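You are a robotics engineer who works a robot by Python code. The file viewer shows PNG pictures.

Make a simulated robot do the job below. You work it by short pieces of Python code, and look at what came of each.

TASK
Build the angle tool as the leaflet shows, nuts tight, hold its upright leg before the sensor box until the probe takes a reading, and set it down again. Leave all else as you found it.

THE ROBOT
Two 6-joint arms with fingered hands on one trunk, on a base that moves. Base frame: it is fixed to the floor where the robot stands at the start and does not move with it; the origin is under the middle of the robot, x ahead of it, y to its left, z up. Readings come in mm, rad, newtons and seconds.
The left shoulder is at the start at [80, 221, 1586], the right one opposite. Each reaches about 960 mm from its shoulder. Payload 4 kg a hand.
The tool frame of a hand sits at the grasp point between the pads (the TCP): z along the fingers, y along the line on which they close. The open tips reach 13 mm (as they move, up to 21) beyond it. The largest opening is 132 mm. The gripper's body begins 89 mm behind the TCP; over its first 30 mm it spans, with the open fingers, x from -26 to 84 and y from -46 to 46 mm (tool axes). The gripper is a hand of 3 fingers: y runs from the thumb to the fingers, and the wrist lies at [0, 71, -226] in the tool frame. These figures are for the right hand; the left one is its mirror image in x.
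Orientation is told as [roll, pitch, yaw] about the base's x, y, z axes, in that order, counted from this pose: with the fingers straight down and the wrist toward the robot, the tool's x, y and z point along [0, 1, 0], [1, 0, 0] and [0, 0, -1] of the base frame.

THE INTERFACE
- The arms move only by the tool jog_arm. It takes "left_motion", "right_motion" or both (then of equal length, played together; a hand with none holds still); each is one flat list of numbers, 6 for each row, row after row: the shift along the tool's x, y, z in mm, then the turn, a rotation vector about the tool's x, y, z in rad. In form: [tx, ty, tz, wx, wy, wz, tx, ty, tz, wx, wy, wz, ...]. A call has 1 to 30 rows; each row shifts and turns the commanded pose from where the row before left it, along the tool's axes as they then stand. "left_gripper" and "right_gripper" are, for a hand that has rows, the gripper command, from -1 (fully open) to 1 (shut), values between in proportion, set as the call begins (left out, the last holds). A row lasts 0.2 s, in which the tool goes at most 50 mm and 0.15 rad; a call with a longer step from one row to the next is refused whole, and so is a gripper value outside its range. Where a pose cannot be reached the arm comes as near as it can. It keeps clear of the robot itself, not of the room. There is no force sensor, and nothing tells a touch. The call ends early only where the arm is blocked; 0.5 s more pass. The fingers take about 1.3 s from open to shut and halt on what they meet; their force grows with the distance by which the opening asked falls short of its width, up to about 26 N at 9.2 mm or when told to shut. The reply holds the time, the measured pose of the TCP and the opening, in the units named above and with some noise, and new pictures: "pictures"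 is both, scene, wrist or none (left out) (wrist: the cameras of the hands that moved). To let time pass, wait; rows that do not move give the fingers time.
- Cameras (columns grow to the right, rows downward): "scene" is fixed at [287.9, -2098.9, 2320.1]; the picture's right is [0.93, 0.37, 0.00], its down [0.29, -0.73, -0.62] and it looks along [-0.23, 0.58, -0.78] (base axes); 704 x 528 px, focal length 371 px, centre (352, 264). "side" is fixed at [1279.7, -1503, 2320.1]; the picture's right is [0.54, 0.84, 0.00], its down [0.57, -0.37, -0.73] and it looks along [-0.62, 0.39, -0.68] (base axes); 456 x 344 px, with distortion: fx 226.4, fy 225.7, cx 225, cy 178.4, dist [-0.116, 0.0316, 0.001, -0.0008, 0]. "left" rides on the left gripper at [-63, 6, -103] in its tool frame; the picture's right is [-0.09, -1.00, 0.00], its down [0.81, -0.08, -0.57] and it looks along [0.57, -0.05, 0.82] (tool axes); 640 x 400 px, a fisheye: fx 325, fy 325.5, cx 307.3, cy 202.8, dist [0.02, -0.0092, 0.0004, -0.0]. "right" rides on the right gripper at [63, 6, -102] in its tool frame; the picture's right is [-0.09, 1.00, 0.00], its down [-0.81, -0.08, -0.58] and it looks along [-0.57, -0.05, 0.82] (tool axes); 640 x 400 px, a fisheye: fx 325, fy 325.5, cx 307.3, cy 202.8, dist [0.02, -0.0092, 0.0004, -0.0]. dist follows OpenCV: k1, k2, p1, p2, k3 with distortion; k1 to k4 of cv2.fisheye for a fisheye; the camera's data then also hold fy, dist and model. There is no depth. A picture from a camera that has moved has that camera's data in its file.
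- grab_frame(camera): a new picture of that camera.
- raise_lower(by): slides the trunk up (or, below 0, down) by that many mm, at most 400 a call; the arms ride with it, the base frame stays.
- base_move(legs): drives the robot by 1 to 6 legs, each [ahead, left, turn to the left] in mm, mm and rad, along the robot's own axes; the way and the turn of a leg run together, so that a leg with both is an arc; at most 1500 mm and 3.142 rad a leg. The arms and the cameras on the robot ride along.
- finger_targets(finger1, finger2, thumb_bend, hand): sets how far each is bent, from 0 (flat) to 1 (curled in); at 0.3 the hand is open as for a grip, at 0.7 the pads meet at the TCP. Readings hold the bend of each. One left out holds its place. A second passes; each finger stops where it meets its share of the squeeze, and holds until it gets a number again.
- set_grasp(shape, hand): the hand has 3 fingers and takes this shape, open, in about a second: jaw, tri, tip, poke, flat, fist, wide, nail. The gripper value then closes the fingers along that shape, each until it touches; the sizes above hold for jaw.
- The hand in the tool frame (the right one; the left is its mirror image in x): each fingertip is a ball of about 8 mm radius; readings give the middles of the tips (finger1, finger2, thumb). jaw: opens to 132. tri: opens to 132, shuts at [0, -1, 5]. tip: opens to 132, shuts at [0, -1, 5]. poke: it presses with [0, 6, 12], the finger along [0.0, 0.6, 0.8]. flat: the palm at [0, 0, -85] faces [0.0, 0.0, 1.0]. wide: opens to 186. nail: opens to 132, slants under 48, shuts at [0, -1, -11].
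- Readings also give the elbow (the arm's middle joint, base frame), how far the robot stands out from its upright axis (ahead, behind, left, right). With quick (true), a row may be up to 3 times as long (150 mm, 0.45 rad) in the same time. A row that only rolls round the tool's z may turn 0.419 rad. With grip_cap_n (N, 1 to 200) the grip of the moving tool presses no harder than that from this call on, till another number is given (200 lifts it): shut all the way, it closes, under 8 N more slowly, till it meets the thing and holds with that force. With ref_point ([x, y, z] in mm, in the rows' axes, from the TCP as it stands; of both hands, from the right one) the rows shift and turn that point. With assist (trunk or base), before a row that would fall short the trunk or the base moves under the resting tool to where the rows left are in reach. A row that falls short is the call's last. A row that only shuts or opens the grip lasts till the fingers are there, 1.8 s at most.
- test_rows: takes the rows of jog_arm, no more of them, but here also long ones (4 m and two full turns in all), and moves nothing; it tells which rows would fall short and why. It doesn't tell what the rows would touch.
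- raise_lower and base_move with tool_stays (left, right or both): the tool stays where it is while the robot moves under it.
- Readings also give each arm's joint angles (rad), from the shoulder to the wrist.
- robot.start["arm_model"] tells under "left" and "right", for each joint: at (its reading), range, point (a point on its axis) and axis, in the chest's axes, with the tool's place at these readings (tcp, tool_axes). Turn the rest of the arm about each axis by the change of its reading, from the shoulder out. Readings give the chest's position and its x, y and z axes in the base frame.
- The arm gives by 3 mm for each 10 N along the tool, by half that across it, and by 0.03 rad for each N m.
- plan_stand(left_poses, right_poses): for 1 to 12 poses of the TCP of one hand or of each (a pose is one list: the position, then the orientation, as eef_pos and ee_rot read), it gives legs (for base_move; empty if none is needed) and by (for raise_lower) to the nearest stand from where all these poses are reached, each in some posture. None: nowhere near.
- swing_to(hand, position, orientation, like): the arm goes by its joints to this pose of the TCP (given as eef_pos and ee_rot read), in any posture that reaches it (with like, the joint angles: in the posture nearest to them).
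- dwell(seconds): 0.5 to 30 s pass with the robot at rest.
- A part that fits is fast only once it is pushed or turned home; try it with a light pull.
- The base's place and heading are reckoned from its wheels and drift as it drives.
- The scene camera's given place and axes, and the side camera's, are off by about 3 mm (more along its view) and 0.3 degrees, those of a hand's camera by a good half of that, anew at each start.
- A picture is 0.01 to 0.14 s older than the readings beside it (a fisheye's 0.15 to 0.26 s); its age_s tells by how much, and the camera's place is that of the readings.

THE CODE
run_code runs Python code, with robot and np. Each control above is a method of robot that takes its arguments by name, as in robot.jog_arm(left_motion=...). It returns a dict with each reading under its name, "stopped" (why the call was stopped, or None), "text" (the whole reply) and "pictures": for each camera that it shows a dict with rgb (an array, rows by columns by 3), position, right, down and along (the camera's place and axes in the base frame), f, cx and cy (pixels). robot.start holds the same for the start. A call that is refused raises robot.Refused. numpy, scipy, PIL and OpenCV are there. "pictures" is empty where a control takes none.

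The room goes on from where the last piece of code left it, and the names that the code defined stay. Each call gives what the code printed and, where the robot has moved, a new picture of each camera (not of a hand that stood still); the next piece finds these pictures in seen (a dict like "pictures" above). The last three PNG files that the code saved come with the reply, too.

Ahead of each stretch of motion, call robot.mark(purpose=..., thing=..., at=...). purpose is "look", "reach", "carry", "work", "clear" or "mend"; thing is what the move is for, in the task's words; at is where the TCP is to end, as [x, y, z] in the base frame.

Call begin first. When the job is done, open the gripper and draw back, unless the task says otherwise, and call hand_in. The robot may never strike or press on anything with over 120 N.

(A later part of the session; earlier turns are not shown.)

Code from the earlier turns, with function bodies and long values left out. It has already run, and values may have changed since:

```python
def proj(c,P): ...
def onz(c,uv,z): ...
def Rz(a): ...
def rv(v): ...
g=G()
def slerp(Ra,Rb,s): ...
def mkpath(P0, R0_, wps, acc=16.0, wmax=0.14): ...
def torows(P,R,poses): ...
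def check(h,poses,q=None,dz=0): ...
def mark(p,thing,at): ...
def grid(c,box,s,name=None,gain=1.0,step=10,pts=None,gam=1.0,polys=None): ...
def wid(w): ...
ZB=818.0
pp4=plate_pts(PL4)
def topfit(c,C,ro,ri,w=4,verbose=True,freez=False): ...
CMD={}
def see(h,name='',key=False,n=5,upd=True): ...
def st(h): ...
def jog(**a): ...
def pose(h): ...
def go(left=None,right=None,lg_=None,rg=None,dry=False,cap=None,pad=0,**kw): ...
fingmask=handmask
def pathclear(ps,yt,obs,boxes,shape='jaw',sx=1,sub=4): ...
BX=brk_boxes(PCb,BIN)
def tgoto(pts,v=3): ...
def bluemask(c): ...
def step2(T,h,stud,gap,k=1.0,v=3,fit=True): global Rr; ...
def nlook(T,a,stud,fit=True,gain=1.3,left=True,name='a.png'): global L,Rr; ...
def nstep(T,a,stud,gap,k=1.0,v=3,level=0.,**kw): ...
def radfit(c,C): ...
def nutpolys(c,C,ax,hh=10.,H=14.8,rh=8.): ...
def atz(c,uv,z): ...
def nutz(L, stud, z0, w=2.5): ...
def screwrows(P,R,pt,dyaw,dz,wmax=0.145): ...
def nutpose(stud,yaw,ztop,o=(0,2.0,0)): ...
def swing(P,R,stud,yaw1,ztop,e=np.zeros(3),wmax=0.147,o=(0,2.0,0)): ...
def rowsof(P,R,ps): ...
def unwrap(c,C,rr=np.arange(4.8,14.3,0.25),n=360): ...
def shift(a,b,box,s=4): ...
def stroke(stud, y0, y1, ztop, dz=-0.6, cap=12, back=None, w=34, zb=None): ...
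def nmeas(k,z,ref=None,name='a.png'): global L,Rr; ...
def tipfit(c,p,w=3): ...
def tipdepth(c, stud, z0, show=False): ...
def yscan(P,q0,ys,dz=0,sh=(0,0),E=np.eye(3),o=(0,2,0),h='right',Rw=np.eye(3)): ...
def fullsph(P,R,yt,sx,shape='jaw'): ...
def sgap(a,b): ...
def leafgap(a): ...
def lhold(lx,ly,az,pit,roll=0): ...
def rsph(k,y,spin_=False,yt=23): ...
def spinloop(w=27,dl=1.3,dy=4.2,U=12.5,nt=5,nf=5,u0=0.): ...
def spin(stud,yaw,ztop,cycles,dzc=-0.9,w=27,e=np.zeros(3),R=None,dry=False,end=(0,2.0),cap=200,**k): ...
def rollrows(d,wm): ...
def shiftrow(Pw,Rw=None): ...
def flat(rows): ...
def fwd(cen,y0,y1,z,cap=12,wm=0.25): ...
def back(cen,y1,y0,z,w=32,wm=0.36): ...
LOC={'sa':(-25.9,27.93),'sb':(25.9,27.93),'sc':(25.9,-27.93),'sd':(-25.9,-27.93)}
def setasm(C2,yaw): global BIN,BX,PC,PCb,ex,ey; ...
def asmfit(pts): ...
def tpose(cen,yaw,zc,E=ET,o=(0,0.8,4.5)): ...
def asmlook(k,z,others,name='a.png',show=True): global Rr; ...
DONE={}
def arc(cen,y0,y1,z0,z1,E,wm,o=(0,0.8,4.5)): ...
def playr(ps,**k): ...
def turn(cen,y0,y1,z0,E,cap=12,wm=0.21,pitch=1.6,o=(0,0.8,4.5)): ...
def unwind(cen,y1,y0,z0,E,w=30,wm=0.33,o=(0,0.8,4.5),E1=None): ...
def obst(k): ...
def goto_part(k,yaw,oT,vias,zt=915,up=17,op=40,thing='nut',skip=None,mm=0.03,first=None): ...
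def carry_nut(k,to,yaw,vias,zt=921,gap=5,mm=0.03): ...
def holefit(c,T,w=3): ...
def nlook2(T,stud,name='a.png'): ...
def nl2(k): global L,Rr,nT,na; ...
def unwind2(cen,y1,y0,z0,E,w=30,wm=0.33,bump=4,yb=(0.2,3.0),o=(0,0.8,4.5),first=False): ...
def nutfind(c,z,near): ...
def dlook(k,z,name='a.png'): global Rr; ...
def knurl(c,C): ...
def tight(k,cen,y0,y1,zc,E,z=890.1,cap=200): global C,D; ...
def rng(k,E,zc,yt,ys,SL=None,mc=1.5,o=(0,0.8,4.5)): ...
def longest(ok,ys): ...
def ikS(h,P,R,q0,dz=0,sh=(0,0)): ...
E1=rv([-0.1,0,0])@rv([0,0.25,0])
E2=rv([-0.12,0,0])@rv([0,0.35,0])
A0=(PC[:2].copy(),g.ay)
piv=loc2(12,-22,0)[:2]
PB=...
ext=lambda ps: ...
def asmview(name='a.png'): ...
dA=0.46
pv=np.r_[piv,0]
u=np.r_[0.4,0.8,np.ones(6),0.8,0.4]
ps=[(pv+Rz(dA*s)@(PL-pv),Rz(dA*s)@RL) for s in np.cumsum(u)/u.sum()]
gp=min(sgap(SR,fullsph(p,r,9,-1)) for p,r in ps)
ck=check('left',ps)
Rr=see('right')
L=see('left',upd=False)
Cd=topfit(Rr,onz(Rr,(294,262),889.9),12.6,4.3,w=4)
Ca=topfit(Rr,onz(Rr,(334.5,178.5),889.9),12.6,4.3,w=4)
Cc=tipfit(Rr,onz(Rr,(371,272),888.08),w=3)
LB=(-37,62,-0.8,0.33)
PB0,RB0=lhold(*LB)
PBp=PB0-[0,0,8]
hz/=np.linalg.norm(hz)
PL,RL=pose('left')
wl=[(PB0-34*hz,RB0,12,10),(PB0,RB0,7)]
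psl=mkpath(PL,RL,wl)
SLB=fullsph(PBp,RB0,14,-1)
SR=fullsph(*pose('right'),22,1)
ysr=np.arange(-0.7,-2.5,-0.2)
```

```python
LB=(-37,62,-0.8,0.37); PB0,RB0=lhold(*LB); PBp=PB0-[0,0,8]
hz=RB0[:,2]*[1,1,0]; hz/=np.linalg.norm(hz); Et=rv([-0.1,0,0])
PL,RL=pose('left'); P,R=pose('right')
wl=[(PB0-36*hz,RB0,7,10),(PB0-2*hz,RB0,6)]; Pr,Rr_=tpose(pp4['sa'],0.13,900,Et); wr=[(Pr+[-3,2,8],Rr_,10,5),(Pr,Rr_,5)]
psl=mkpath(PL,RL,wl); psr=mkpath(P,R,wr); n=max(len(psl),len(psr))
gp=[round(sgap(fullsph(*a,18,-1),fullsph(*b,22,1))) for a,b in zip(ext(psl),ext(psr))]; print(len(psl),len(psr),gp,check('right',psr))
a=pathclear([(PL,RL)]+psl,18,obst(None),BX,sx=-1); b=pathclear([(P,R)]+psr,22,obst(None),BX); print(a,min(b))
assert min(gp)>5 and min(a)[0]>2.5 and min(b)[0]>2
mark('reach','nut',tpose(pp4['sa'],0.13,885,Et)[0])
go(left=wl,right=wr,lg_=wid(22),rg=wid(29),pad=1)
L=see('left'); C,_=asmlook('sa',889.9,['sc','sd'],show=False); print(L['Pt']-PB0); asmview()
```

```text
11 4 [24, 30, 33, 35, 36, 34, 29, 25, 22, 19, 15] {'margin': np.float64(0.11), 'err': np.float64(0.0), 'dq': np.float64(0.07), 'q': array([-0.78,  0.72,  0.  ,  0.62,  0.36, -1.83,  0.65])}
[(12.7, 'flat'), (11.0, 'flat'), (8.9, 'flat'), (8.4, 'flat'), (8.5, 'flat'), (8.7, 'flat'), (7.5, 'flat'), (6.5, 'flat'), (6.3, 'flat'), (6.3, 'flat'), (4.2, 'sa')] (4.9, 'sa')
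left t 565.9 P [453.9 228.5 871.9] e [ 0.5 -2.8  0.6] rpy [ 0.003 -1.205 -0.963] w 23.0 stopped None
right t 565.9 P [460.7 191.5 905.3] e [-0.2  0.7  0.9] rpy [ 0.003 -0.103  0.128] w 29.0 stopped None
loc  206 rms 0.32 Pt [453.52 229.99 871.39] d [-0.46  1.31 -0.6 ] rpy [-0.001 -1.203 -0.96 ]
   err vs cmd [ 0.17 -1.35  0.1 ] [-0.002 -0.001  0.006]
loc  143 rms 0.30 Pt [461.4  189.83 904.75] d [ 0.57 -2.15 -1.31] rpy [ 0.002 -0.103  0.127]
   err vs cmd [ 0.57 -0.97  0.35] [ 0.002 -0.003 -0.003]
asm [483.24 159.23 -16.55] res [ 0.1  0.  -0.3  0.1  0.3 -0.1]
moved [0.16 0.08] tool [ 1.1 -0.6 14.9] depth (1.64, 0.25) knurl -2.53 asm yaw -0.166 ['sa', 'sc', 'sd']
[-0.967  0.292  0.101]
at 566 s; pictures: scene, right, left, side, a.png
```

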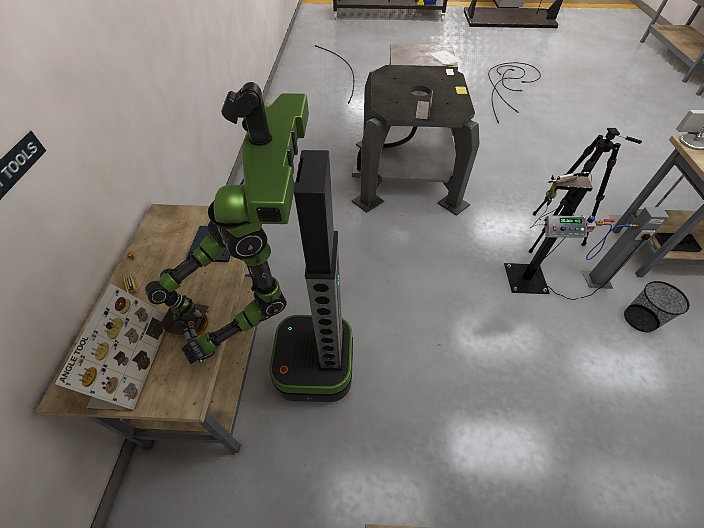

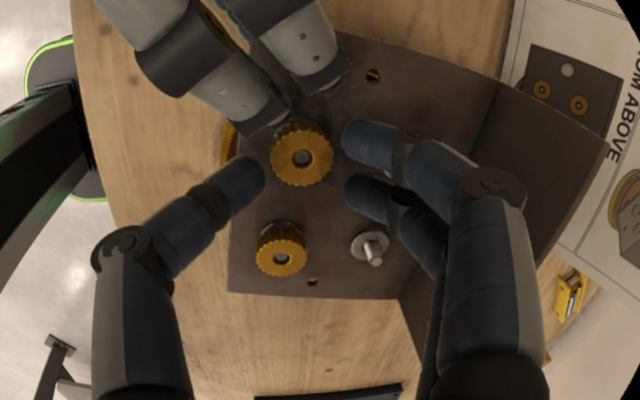

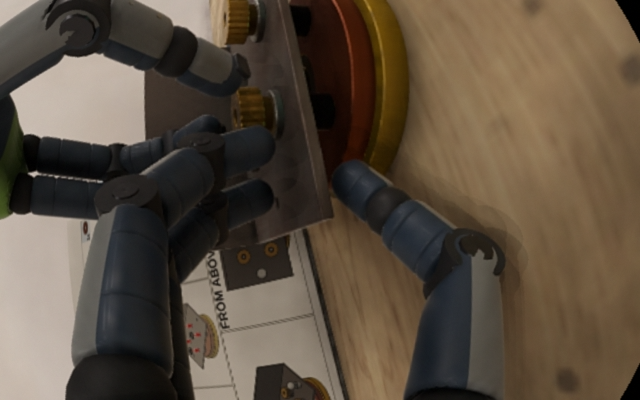

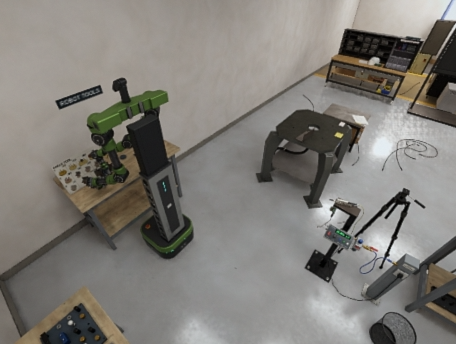

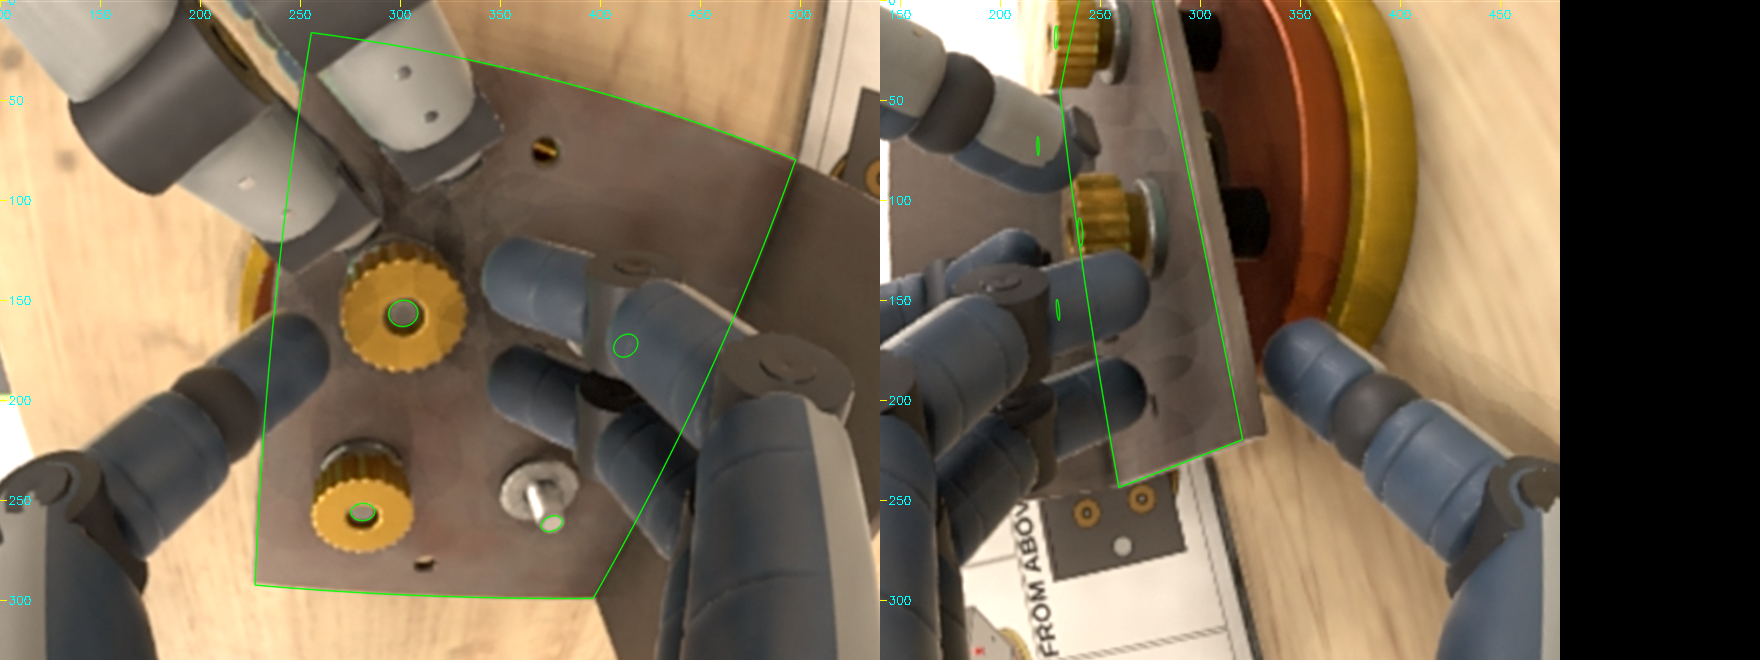

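```python
PL,RL=pose('left'); P,R=pose('right'); cen=pp4['sa'].copy(); zc=885.3
Pr,Rr_=tpose(cen,0.13,zc,Et)
go(left=[(np.r_[PB0[:2],PBp[2]],RB0,2.5)],right=[(np.r_[Pr[:2],P[2]-4],Rr_,4,2),(Pr,Rr_,5)],lg_=wid(6),pad=1)
print(g.r['left_fingertips'],g.r['right_fingertips'])
L=see('left',upd=False); C,_=asmlook('sa',889.9,['sc','sd'],show=False); print(L['Pt']-CMD['left'][0],[(L['Pt']+L['Rt']@t).round(1) for t in L['tips']]); asmview()
```

```text
left t 567.5 P [454.8 229.6 866.5] e [ 0.3 -0.1  3.2] rpy [ 0.009 -1.209 -0.969] w 7.1 stopped None
right t 567.5 P [460.9 190.7 890.3] e [-0.2 -0.2  0.6] rpy [ 0.002 -0.106  0.128] w 29.0 stopped None
[[-11.6, 11.0, 4.9], [12.3, 10.6, 5.0], [-0.5, -5.0, 0.1]] [[12.0, 22.6, 5.7], [-12.1, 23.6, 5.4], [-0.1, -23.8, 4.4]]
loc  190 rms 0.29 Pt [454.59 230.34 866.82] d [-0.45  0.24 -0.17] rpy [ 0.006 -1.209 -0.968]
loc  121 rms 0.23 Pt [461.   189.79 890.41] d [ 0.52 -1.25 -0.42] rpy [ 0.001 -0.106  0.127]
   err vs cmd [-0.06 -1.1   0.71] [ 0.002 -0.005 -0.003]
asm [483.27 158.99 -16.81] res [ 0.   0.1 -0.2  0.1  0.2 -0.1]
moved [ 0.08 -0.24] tool [0.8 1.4 0.7] depth (2.0, 0.28) knurl -2.46 asm yaw -0.168 ['sa', 'sc', 'sd']
[0.104 0.637 3.522] [array([449.9, 216.7, 875.3]), array([469.5, 230.4, 875. ]), array([453.2, 231.4, 862.1])]
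at 568 s; pictures: scene, right, left, side, a.png
```

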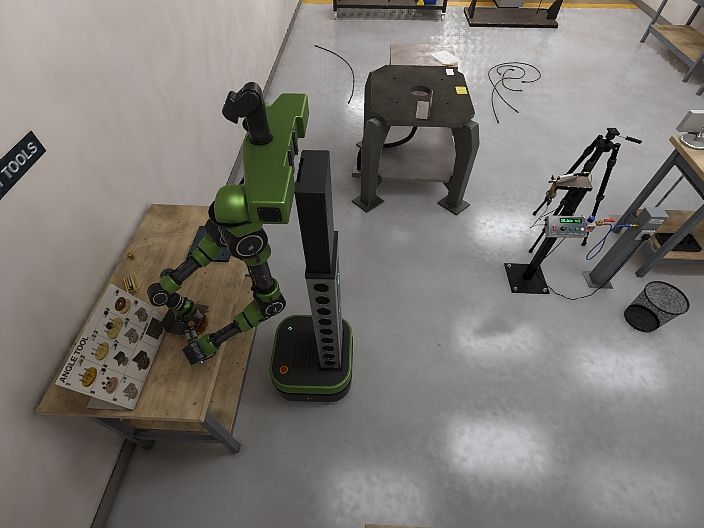

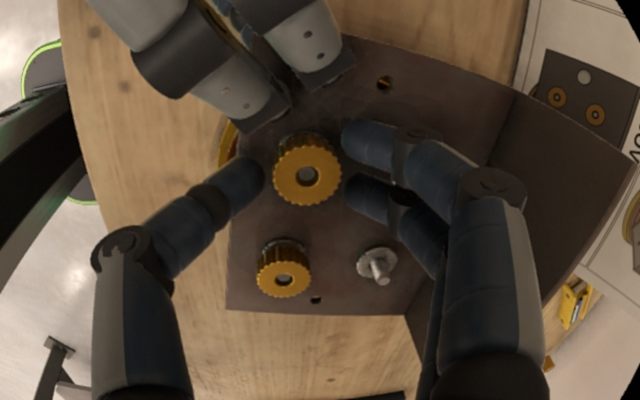

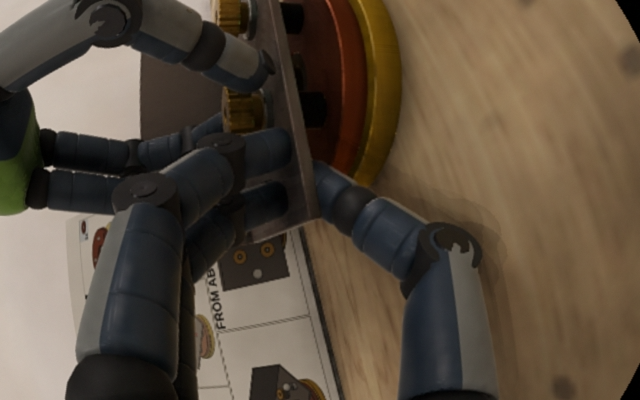

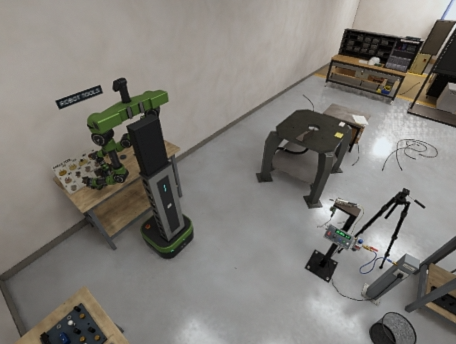

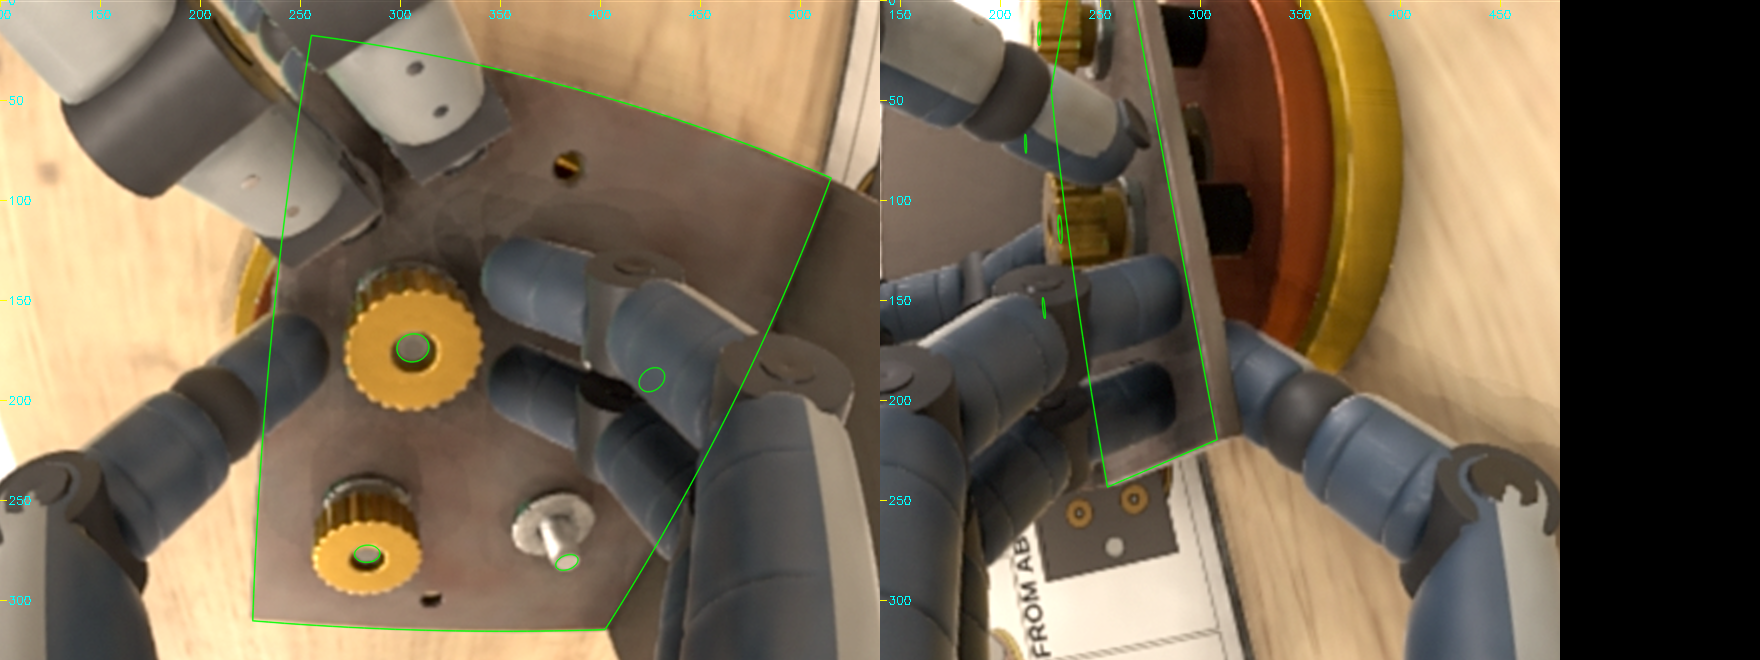

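```python
mark('work','nut',tpose(cen,-0.26,zc,Et)[0]); L0=L
tight('sa',cen,0.13,-0.265,zc-0.3,Et,z=889.9,cap=20)
L=see('left',upd=False); print(L['Pt']-CMD['left'][0],L['tips'].tolist())
Cd=nutfind(Rr,889.9,pp4['sd']); Cc=tipfit(Rr,pp4['sc']); asmfit({'sa':C,'sd':Cd,'sc':Cc})
```

```text
t 569.2 e [6.8 2.2 9.8] rot err [-0.004 -0.018 -0.002] [1.0, 12.1, 3.3] None
loc  24 rms 0.59 Pt [467.28 193.31 900.46] d [ 0.8   0.16 -0.38] rpy [-0.    -0.115 -0.266]
Traceback (most recent call last):
  File "code303", line 2, in <module>
    tight('sa',cen,0.13,-0.265,zc-0.3,Et,z=889.9,cap=20)
    ~~~~~^^^^^^^^^^^^^^^^^^^^^^^^^^^^^^^^^^^^^^^^^^^^^^^
  File "code283", line 5, in tight
    C,D=dlook(k,z); k1=knurl(Rr,C); U1=unwrap(Rr,C); T=2*np.pi/24; wr=lambda a:(a+T/2)%T-T/2
        ~~~~~^^^^^
  File "code280", line 3, in dlook
    Rr=see('right',upd=False); C=nutfind(Rr,z,pp4[k]); D=tipdepth(Rr,C,z); print('nut-stud',(C-pp4[k]).round(1),'depth',D)
                                 ~~~~~~~^^^^^^^^^^^^^
  File "code278", line 7, in nutfind
    k=min([j for j in range(1,n) if stt[j,4]>400],key=lambda j:np.linalg.norm(cen[j]-u)); x,y,w,h=stt[k,:4]
ValueError: min() iterable argument is empty
at 570 s; pictures: scene, right, side
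```

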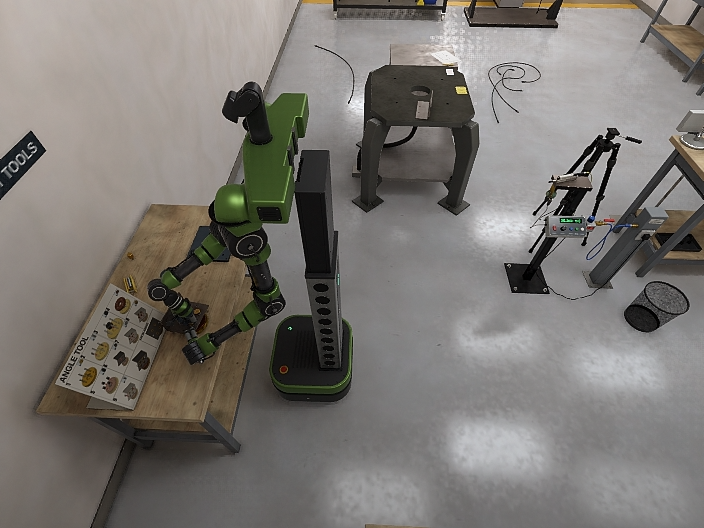

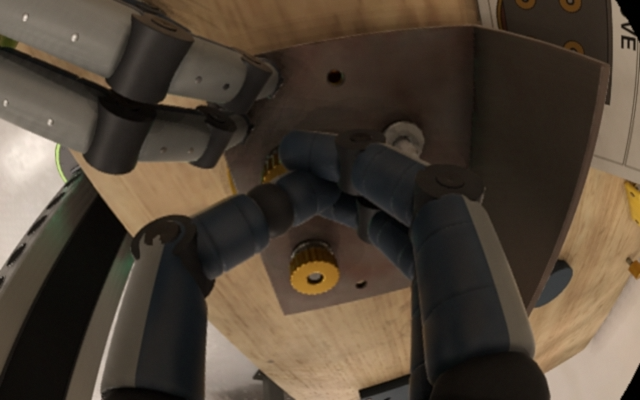

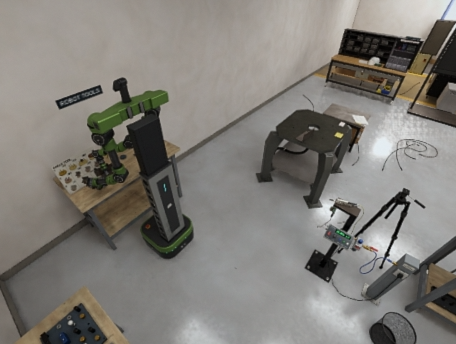

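```python
P,R,_=CMD['right']; mark('mend','nut',P+[0,0,15])
Es=rv([-0.06,0,0]); Pr,Rr_=tpose(cen,0.06,900.5,Es)
jog(right_motion=flat(torows(P,R,[(P+[0,0,6],R),(P+[0,0,12],R),(P+[0,0,15],R)])))
P,R,_=CMD['right']
jog(right_motion=flat(torows(P,R,[(P+(Pr-P)*s,slerp(R,Rr_,s)) for s in (0.1,0.45,0.8,1,1)])),right_gripper=wid(29)); st('right')
L=see('left',upd=False); C,_=asmlook('sa',889.9,['sc','sd'],show=False); print(L['Pt']-CMD['left'][0],L['tips'].tolist()); asmview(); print(knurl(Rr,C))
```

```text
right t 572.7 P [460.1 192.8 904.9] e [-1.1  1.9 -0. ] rpy [ 0.001 -0.053  0.06 ] w 28.1 stopped None
loc  188 rms 0.31 Pt [454.47 229.8  866.33] d [ 0.    2.31 -0.25] rpy [ 0.011 -1.206 -0.979]
loc  126 rms 0.37 Pt [460.88 190.46 903.93] d [ 1.19 -2.68 -0.76] rpy [ 0.    -0.053  0.06 ]
   err vs cmd [-0.35 -0.52 -1.01] [-0.     0.007 -0.   ]
asm [482.9  153.6  -18.31] res [-0.   0.3  0.  -0.1  0.  -0.2]
moved [ 0.15 -5.39] tool [-5.1  0.6 14.1] depth (1.92, 0.25) knurl 2.31 asm yaw -0.183 ['sa', 'sc', 'sd']
[-0.009  0.102  3.033] [[-11.7, 11.5, 4.9], [12.5, 12.0, 4.6], [0.1, -12.4, 4.3]]
(-0.09786068330452052, 5.4792392668727805, np.float64(0.05955663773247714))
at 573 s; pictures: scene, right, side, a.png
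```

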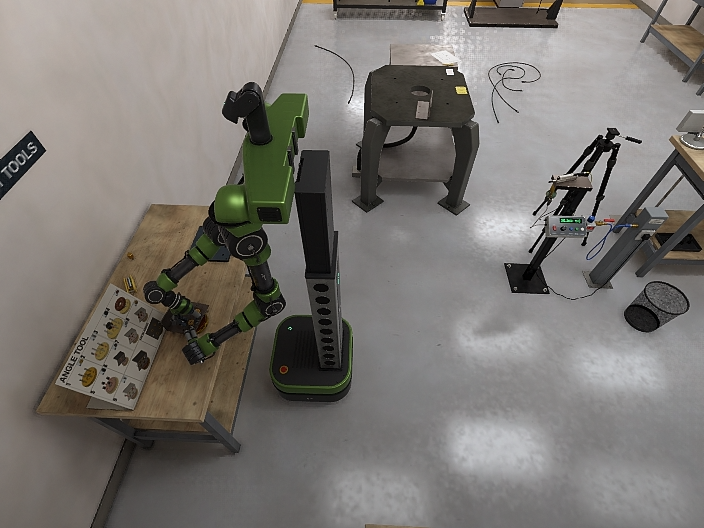

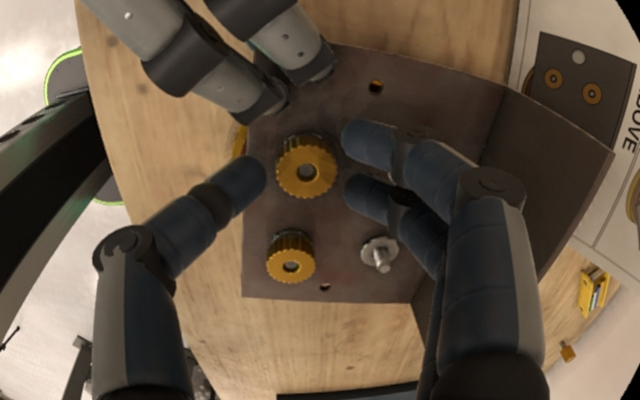

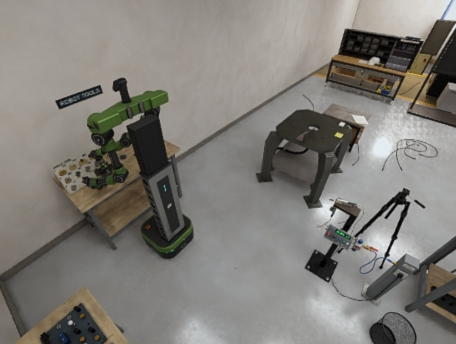

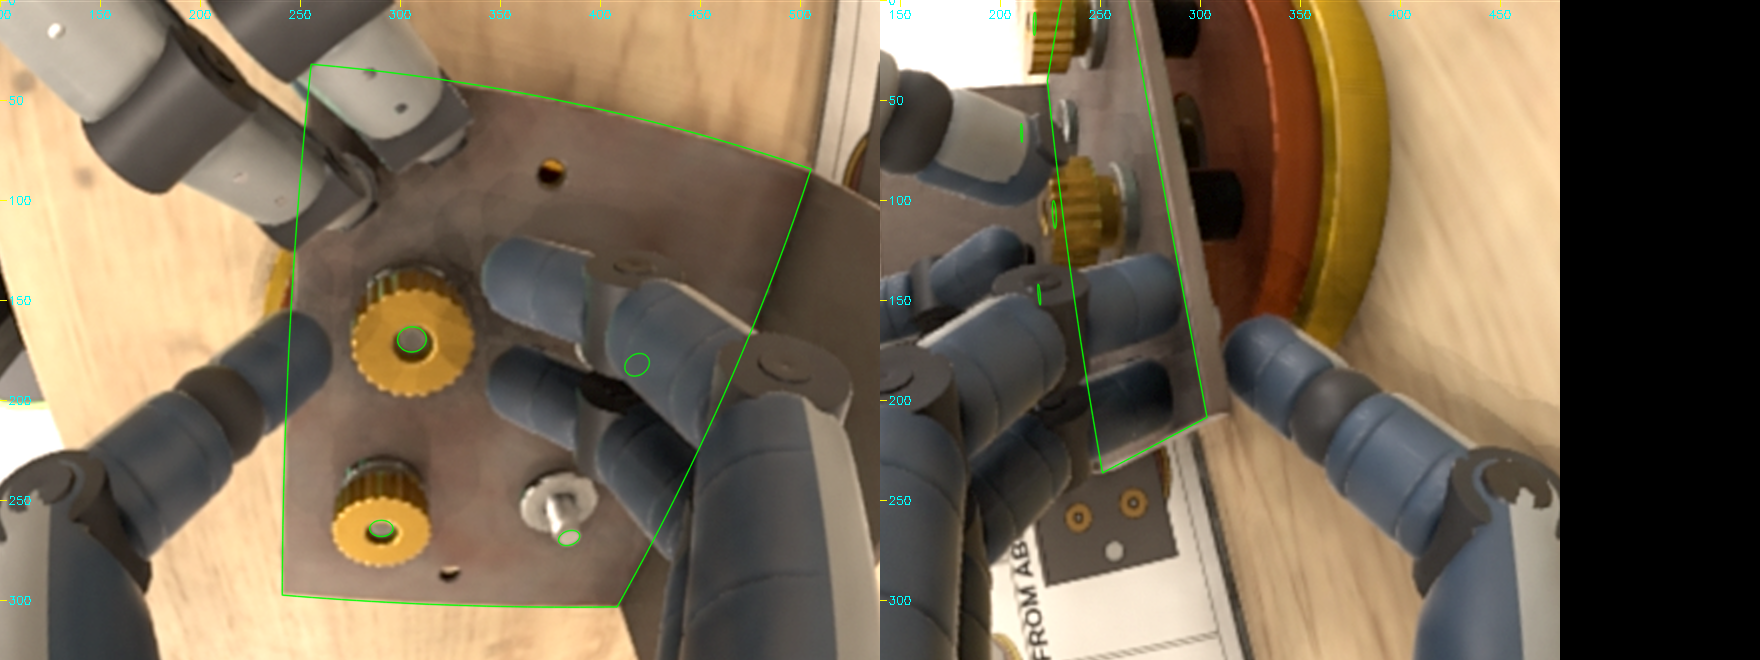

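```python
cen=pp4['sa'].copy(); zc=883.8; P,R=pose('right'); Pr,Rr_=tpose(cen,0.06,zc,Es)
SLB=fullsph(L['Pt'],L['Rt'],12,-1); print(['%.0f%s'%(d,n[:2]) for d,n in rng('sa',Es,zc,16.5,[0.06,-0.15,-0.35,-0.55,-0.75],SLB)], check('right',[(Pr,Rr_)]))
mark('work','nut',tpose(cen,-0.33,zc,Es)[0])
go(right=[(np.r_[Pr[:2],P[2]-2],Rr_,4,2),(Pr,Rr_,5)],pad=1)
C,_=asmlook('sa',889.9,['sc','sd'],show=False); print('TCP',Rr['Pt'],[(Rr['Pt']+Rr['Rt']@t).round(1) for t in Rr['tips']])
cen=pp4['sa'].copy(); Pr,Rr_=tpose(cen,0.06,zc,Es)
playr([(Pr,Rr_)]*4,right_gripper=1,grip_cap_n=12)
C,D=dlook('sa',889.9); print('TCP',Rr['Pt'],[(Rr['Pt']+Rr['Rt']@t).round(1) for t in Rr['tips']],knurl(Rr,C))
L=see('left',upd=False); grid(L,(180,30,330,170),7,'b.png',1.8,gam=0.8,step=20)
```

```text
['2fl', '2fl', '2fl', '0L', '-6L'] {'margin': np.float64(0.29), 'err': np.float64(0.0), 'dq': np.float64(0.18), 'q': array([-0.75,  0.81,  0.  ,  0.4 ,  0.39, -1.71,  0.64])}
right t 574.1 P [460.7 185.2 889.5] e [-0.7 -0.5  1.2] rpy [ 0.001 -0.062  0.058] w 28.1 stopped None
loc  136 rms 0.23 Pt [461.41 184.99 889.53] d [ 0.77 -0.63 -0.66] rpy [ 0.001 -0.062  0.059]
   err vs cmd [-0.04 -0.73  1.29] [ 0.001 -0.002 -0.001]
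asm [483.15 153.2  -18.26] res [ 0.   0.1 -0.2  0.1  0.2 -0.2]
moved [ 0.2  -0.54] tool [ 0.2  1.3 -0.3] depth (2.0, 0.28) knurl 2.32 asm yaw -0.183 ['sa', 'sc', 'sd']
TCP [461.407 184.993 889.529] [array([484.2, 198. , 886.1]), array([484.6, 174.3, 886.3]), array([438.4, 184.1, 884. ])]
  t 576.0 e [-0.8  0.8  0.3] rot err [ 0.002 -0.001 -0.   ] [16.5, 15.3, -17.9] None
loc  117 rms 0.28 Pt [461.23 185.02 887.73] d [ 0.48 -1.53 -1.28] rpy [ 0.002 -0.061  0.059]
nut-stud [ 0.2 -0.2  1.8] depth (2.17, 0.26)
TCP [461.228 185.019 887.726] [array([477.2, 198. , 884.4]), array([477.5, 173.8, 883.6]), array([443.6, 184.3, 882.8])] (-0.09662365933428058, 7.800839991278391, np.float64(0.05874973167101308))
loc  174 rms 0.27 Pt [454.53 229.76 867.13] d [0.66 1.09 0.27] rpy [ 0.01  -1.207 -0.978]
at 576 s; pictures: scene, right, side, a.png, b.png
```

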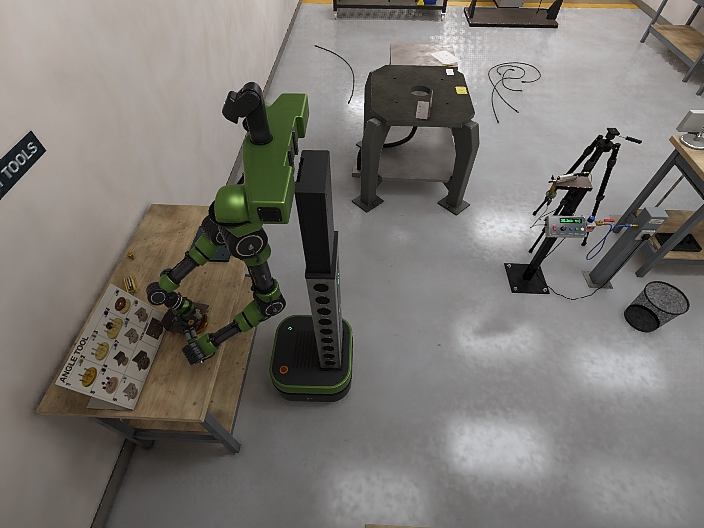

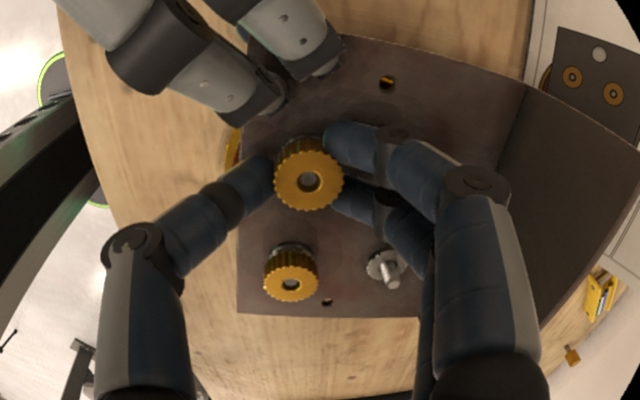

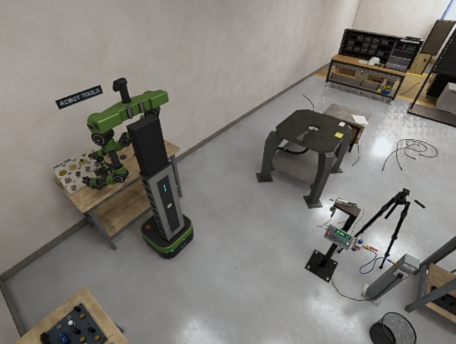

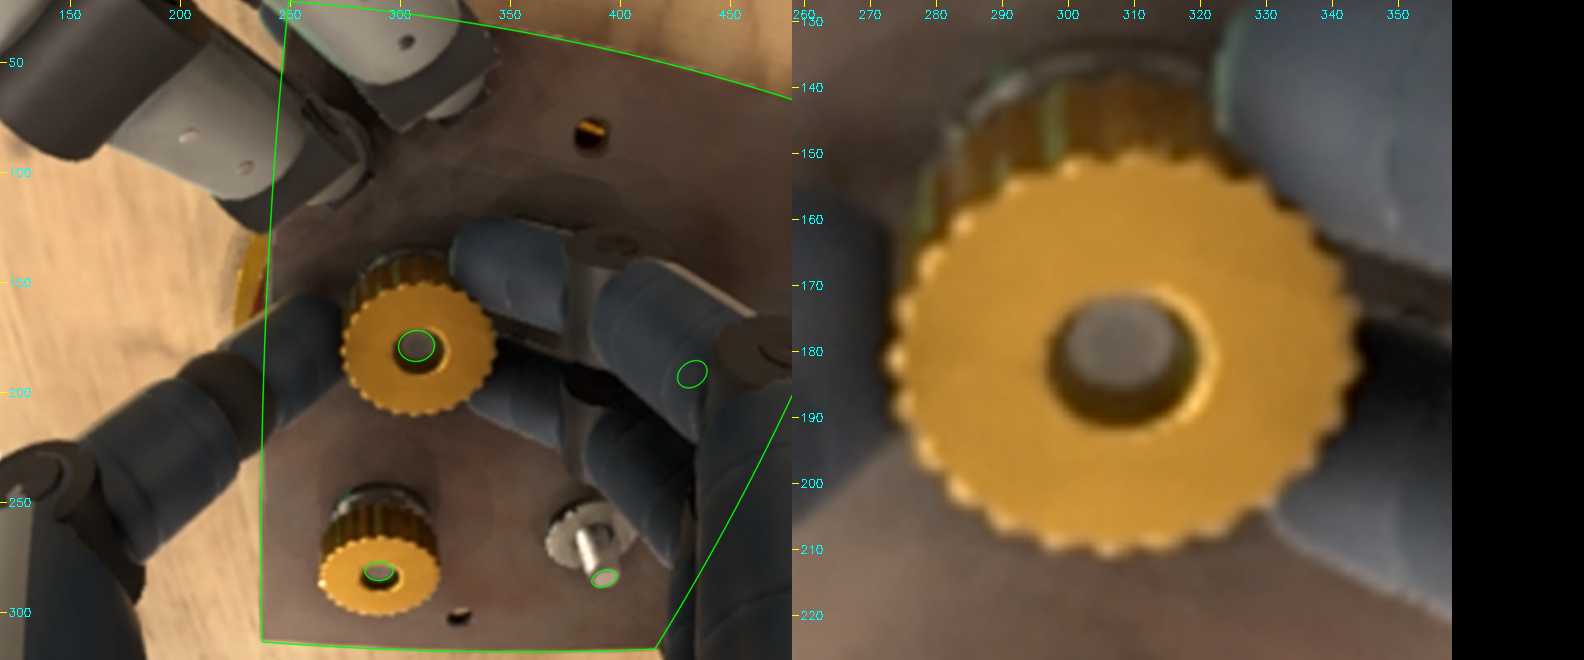

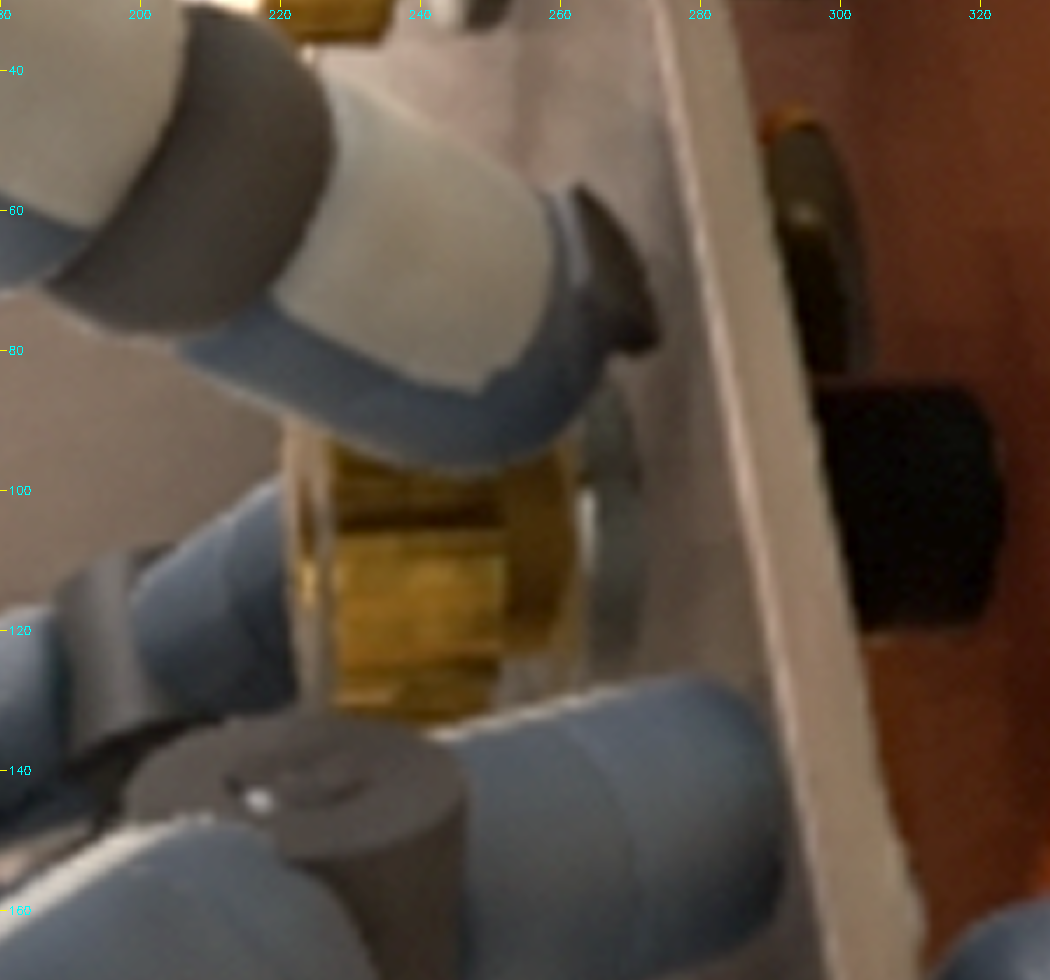

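```python
def asmchk(k,C):
    pts={k:C}; hm=fingmask(Rr,grow=4); d=C-pp4[k]
    for j in LOC:
        u=proj(Rr,pp4[j])
        if j!=k and 25<u[0]<615 and 25<u[1]<375 and not hm[int(u[1]),int(u[0])]:
            try: pts[j]=tipfit(Rr,pp4[j]+np.r_[d[:2]*0.5,0],w=4) if j not in DONE else topfit(Rr,np.r_[pp4[j][:2]+d[:2]*0.5,DONE[j]],12.6,4.3,w=4,verbose=False)
            except Exception: pass
    return asmfit(pts) if len(pts)>1 else None
tight('sa',cen,0.06,-0.335,zc,Es,z=889.9,cap=12); asmchk('sa',C)
```

```text
t 577.6 e [-1.9  2.6  1.7] rot err [0.005 0.004 0.002] [13.0, 15.0, -15.8] None
loc  56 rms 0.49 Pt [461.62 187.75 890.4 ] d [ 2.06 -1.23  0.11] rpy [ 0.005 -0.055 -0.329]
nut-stud [ 3.2 -0.2  1.8] depth (2.21, 0.25)
hand -0.388; teeth vs room 0.038; teeth vs hand -0.097 amp 7.8 6.3
asm [485.66 152.48 -20.34] res [-0.  -0.1  0.   0.1]
at 578 s; pictures: scene, right, side, a.png, b.png
```

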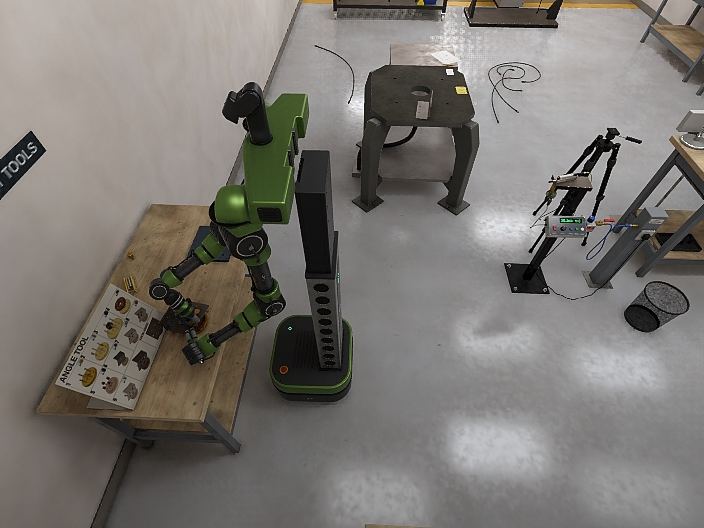

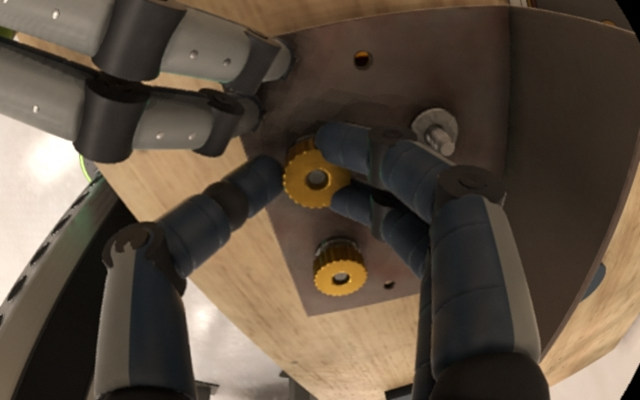

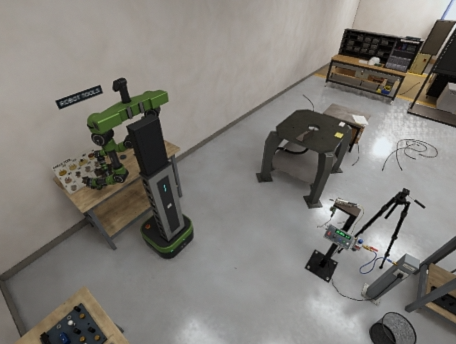

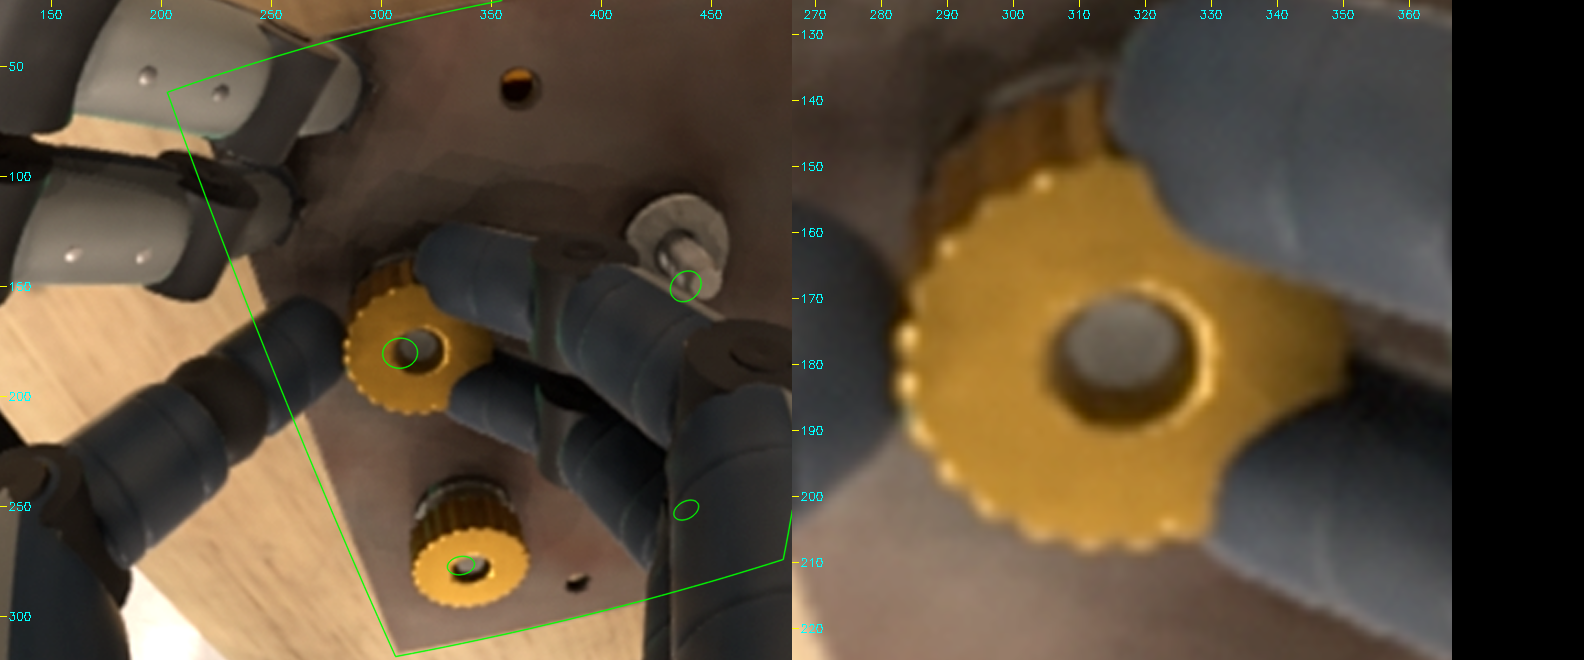

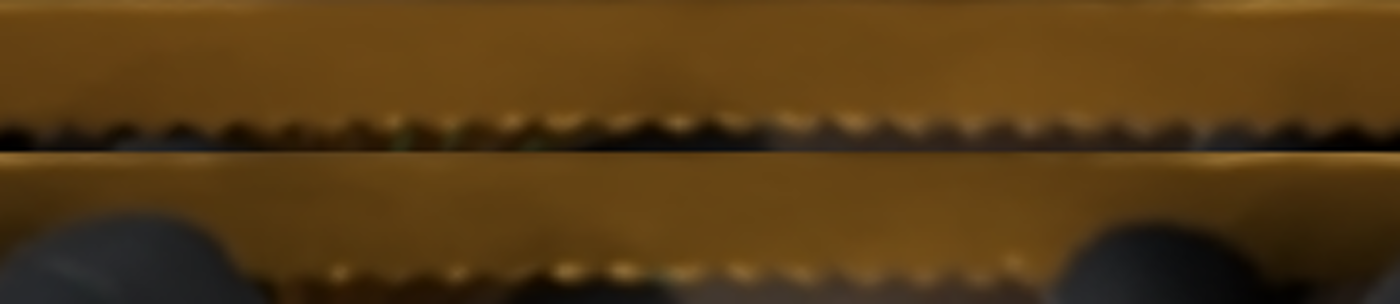

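```python
setasm(*asmchk('sa',C)); cen=pp4['sa'].copy(); zc=883.6
def rel(k,z=889.9):
    global C,Rr
    C,D=dlook(k,z); kk=knurl(Rr,C); A=asmchk(k,C); T=2*np.pi/24
    print('   hand %.3f  teeth-asm %.3f  amp %.1f'%(kk[2],(kk[0]-A[1])%T,kk[1]),'nut in tool',(Rr['Rt'].T@(C-Rr['Pt'])).round(1),Rr['tips'][:,1]); return A
PB0,RB0=lhold(*LB); PBp=PB0-[0,0,8]; PL,RL=pose('left'); P,R=pose('right'); Pr,Rr_=tpose(cen,0.04,zc,Es); print(PBp-PL)
psl=[(PL+[0,0,3],RL),(PL+[0,0,6],RL),(0.5*(PL+PBp)+[0,0,7],slerp(RL,RB0,0.5)),(PBp+[0,0,6.5],RB0),(PBp+[0,0,3],RB0),(PBp,RB0),(PBp,RB0)]
psr=[(P+[0,0,0.3],R),(P+[0,0,0.5],R)]+[(P+(Pr-P)*s,slerp(R,Rr_,s)) for s in (0.25,0.55,0.85,1,1)]
print(check('right',psr),[round(sgap(fullsph(*a,12,-1),fullsph(*b,22,1))) for a,b in zip(psl,psr)])
mark('mend','nut',Pr)
jog(left_motion=flat(torows(PL,RL,psl)),right_motion=flat(torows(P,R,psr)),right_gripper=wid(29)); st('left'); st('right'); print(g.r['left_fingertips'])
A=rel('sa')
```

```text
asm [485.66 152.48 -20.34] res [-0.  -0.1  0.   0.1]
[ 5.313 -5.635  0.   ]
{'margin': np.float64(0.3), 'err': np.float64(0.0), 'dq': np.float64(0.11), 'q': array([-0.75,  0.81,  0.  ,  0.38,  0.4 , -1.7 ,  0.65])} [9, 9, 9, 10, 13, 14, 14]
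left t 579.5 P [460.3 223.8 865.8] e [ 0.5 -0.3  2.5] rpy [ 0.018 -1.204 -1.019] w 8.1 stopped None
right t 579.5 P [464.4 185.8 887.6] e [-0.5  0.8 -0.5] rpy [ 0.003 -0.057  0.044] w 29.7 stopped None
[[-11.8, 13.3, 6.1], [12.2, 13.2, 6.0], [0.1, -12.4, 4.3]]
loc  129 rms 0.22 Pt [464.23 185.2  887.65] d [ 0.33 -1.04 -0.66] rpy [ 0.003 -0.057  0.044]
nut-stud [-1.  -0.   1.8] depth (2.13, 0.27)
asm [484.87 152.62 -19.9 ] res [ 0.   0.1 -0.2  0.1  0.2 -0.2]
   hand 0.044  teeth-asm 0.140  amp 7.1 nut in tool [-0.2  0.8 -2.2] [ 23.   22.8 -23.9]
at 580 s; pictures: scene, right, left, side, a.png
```

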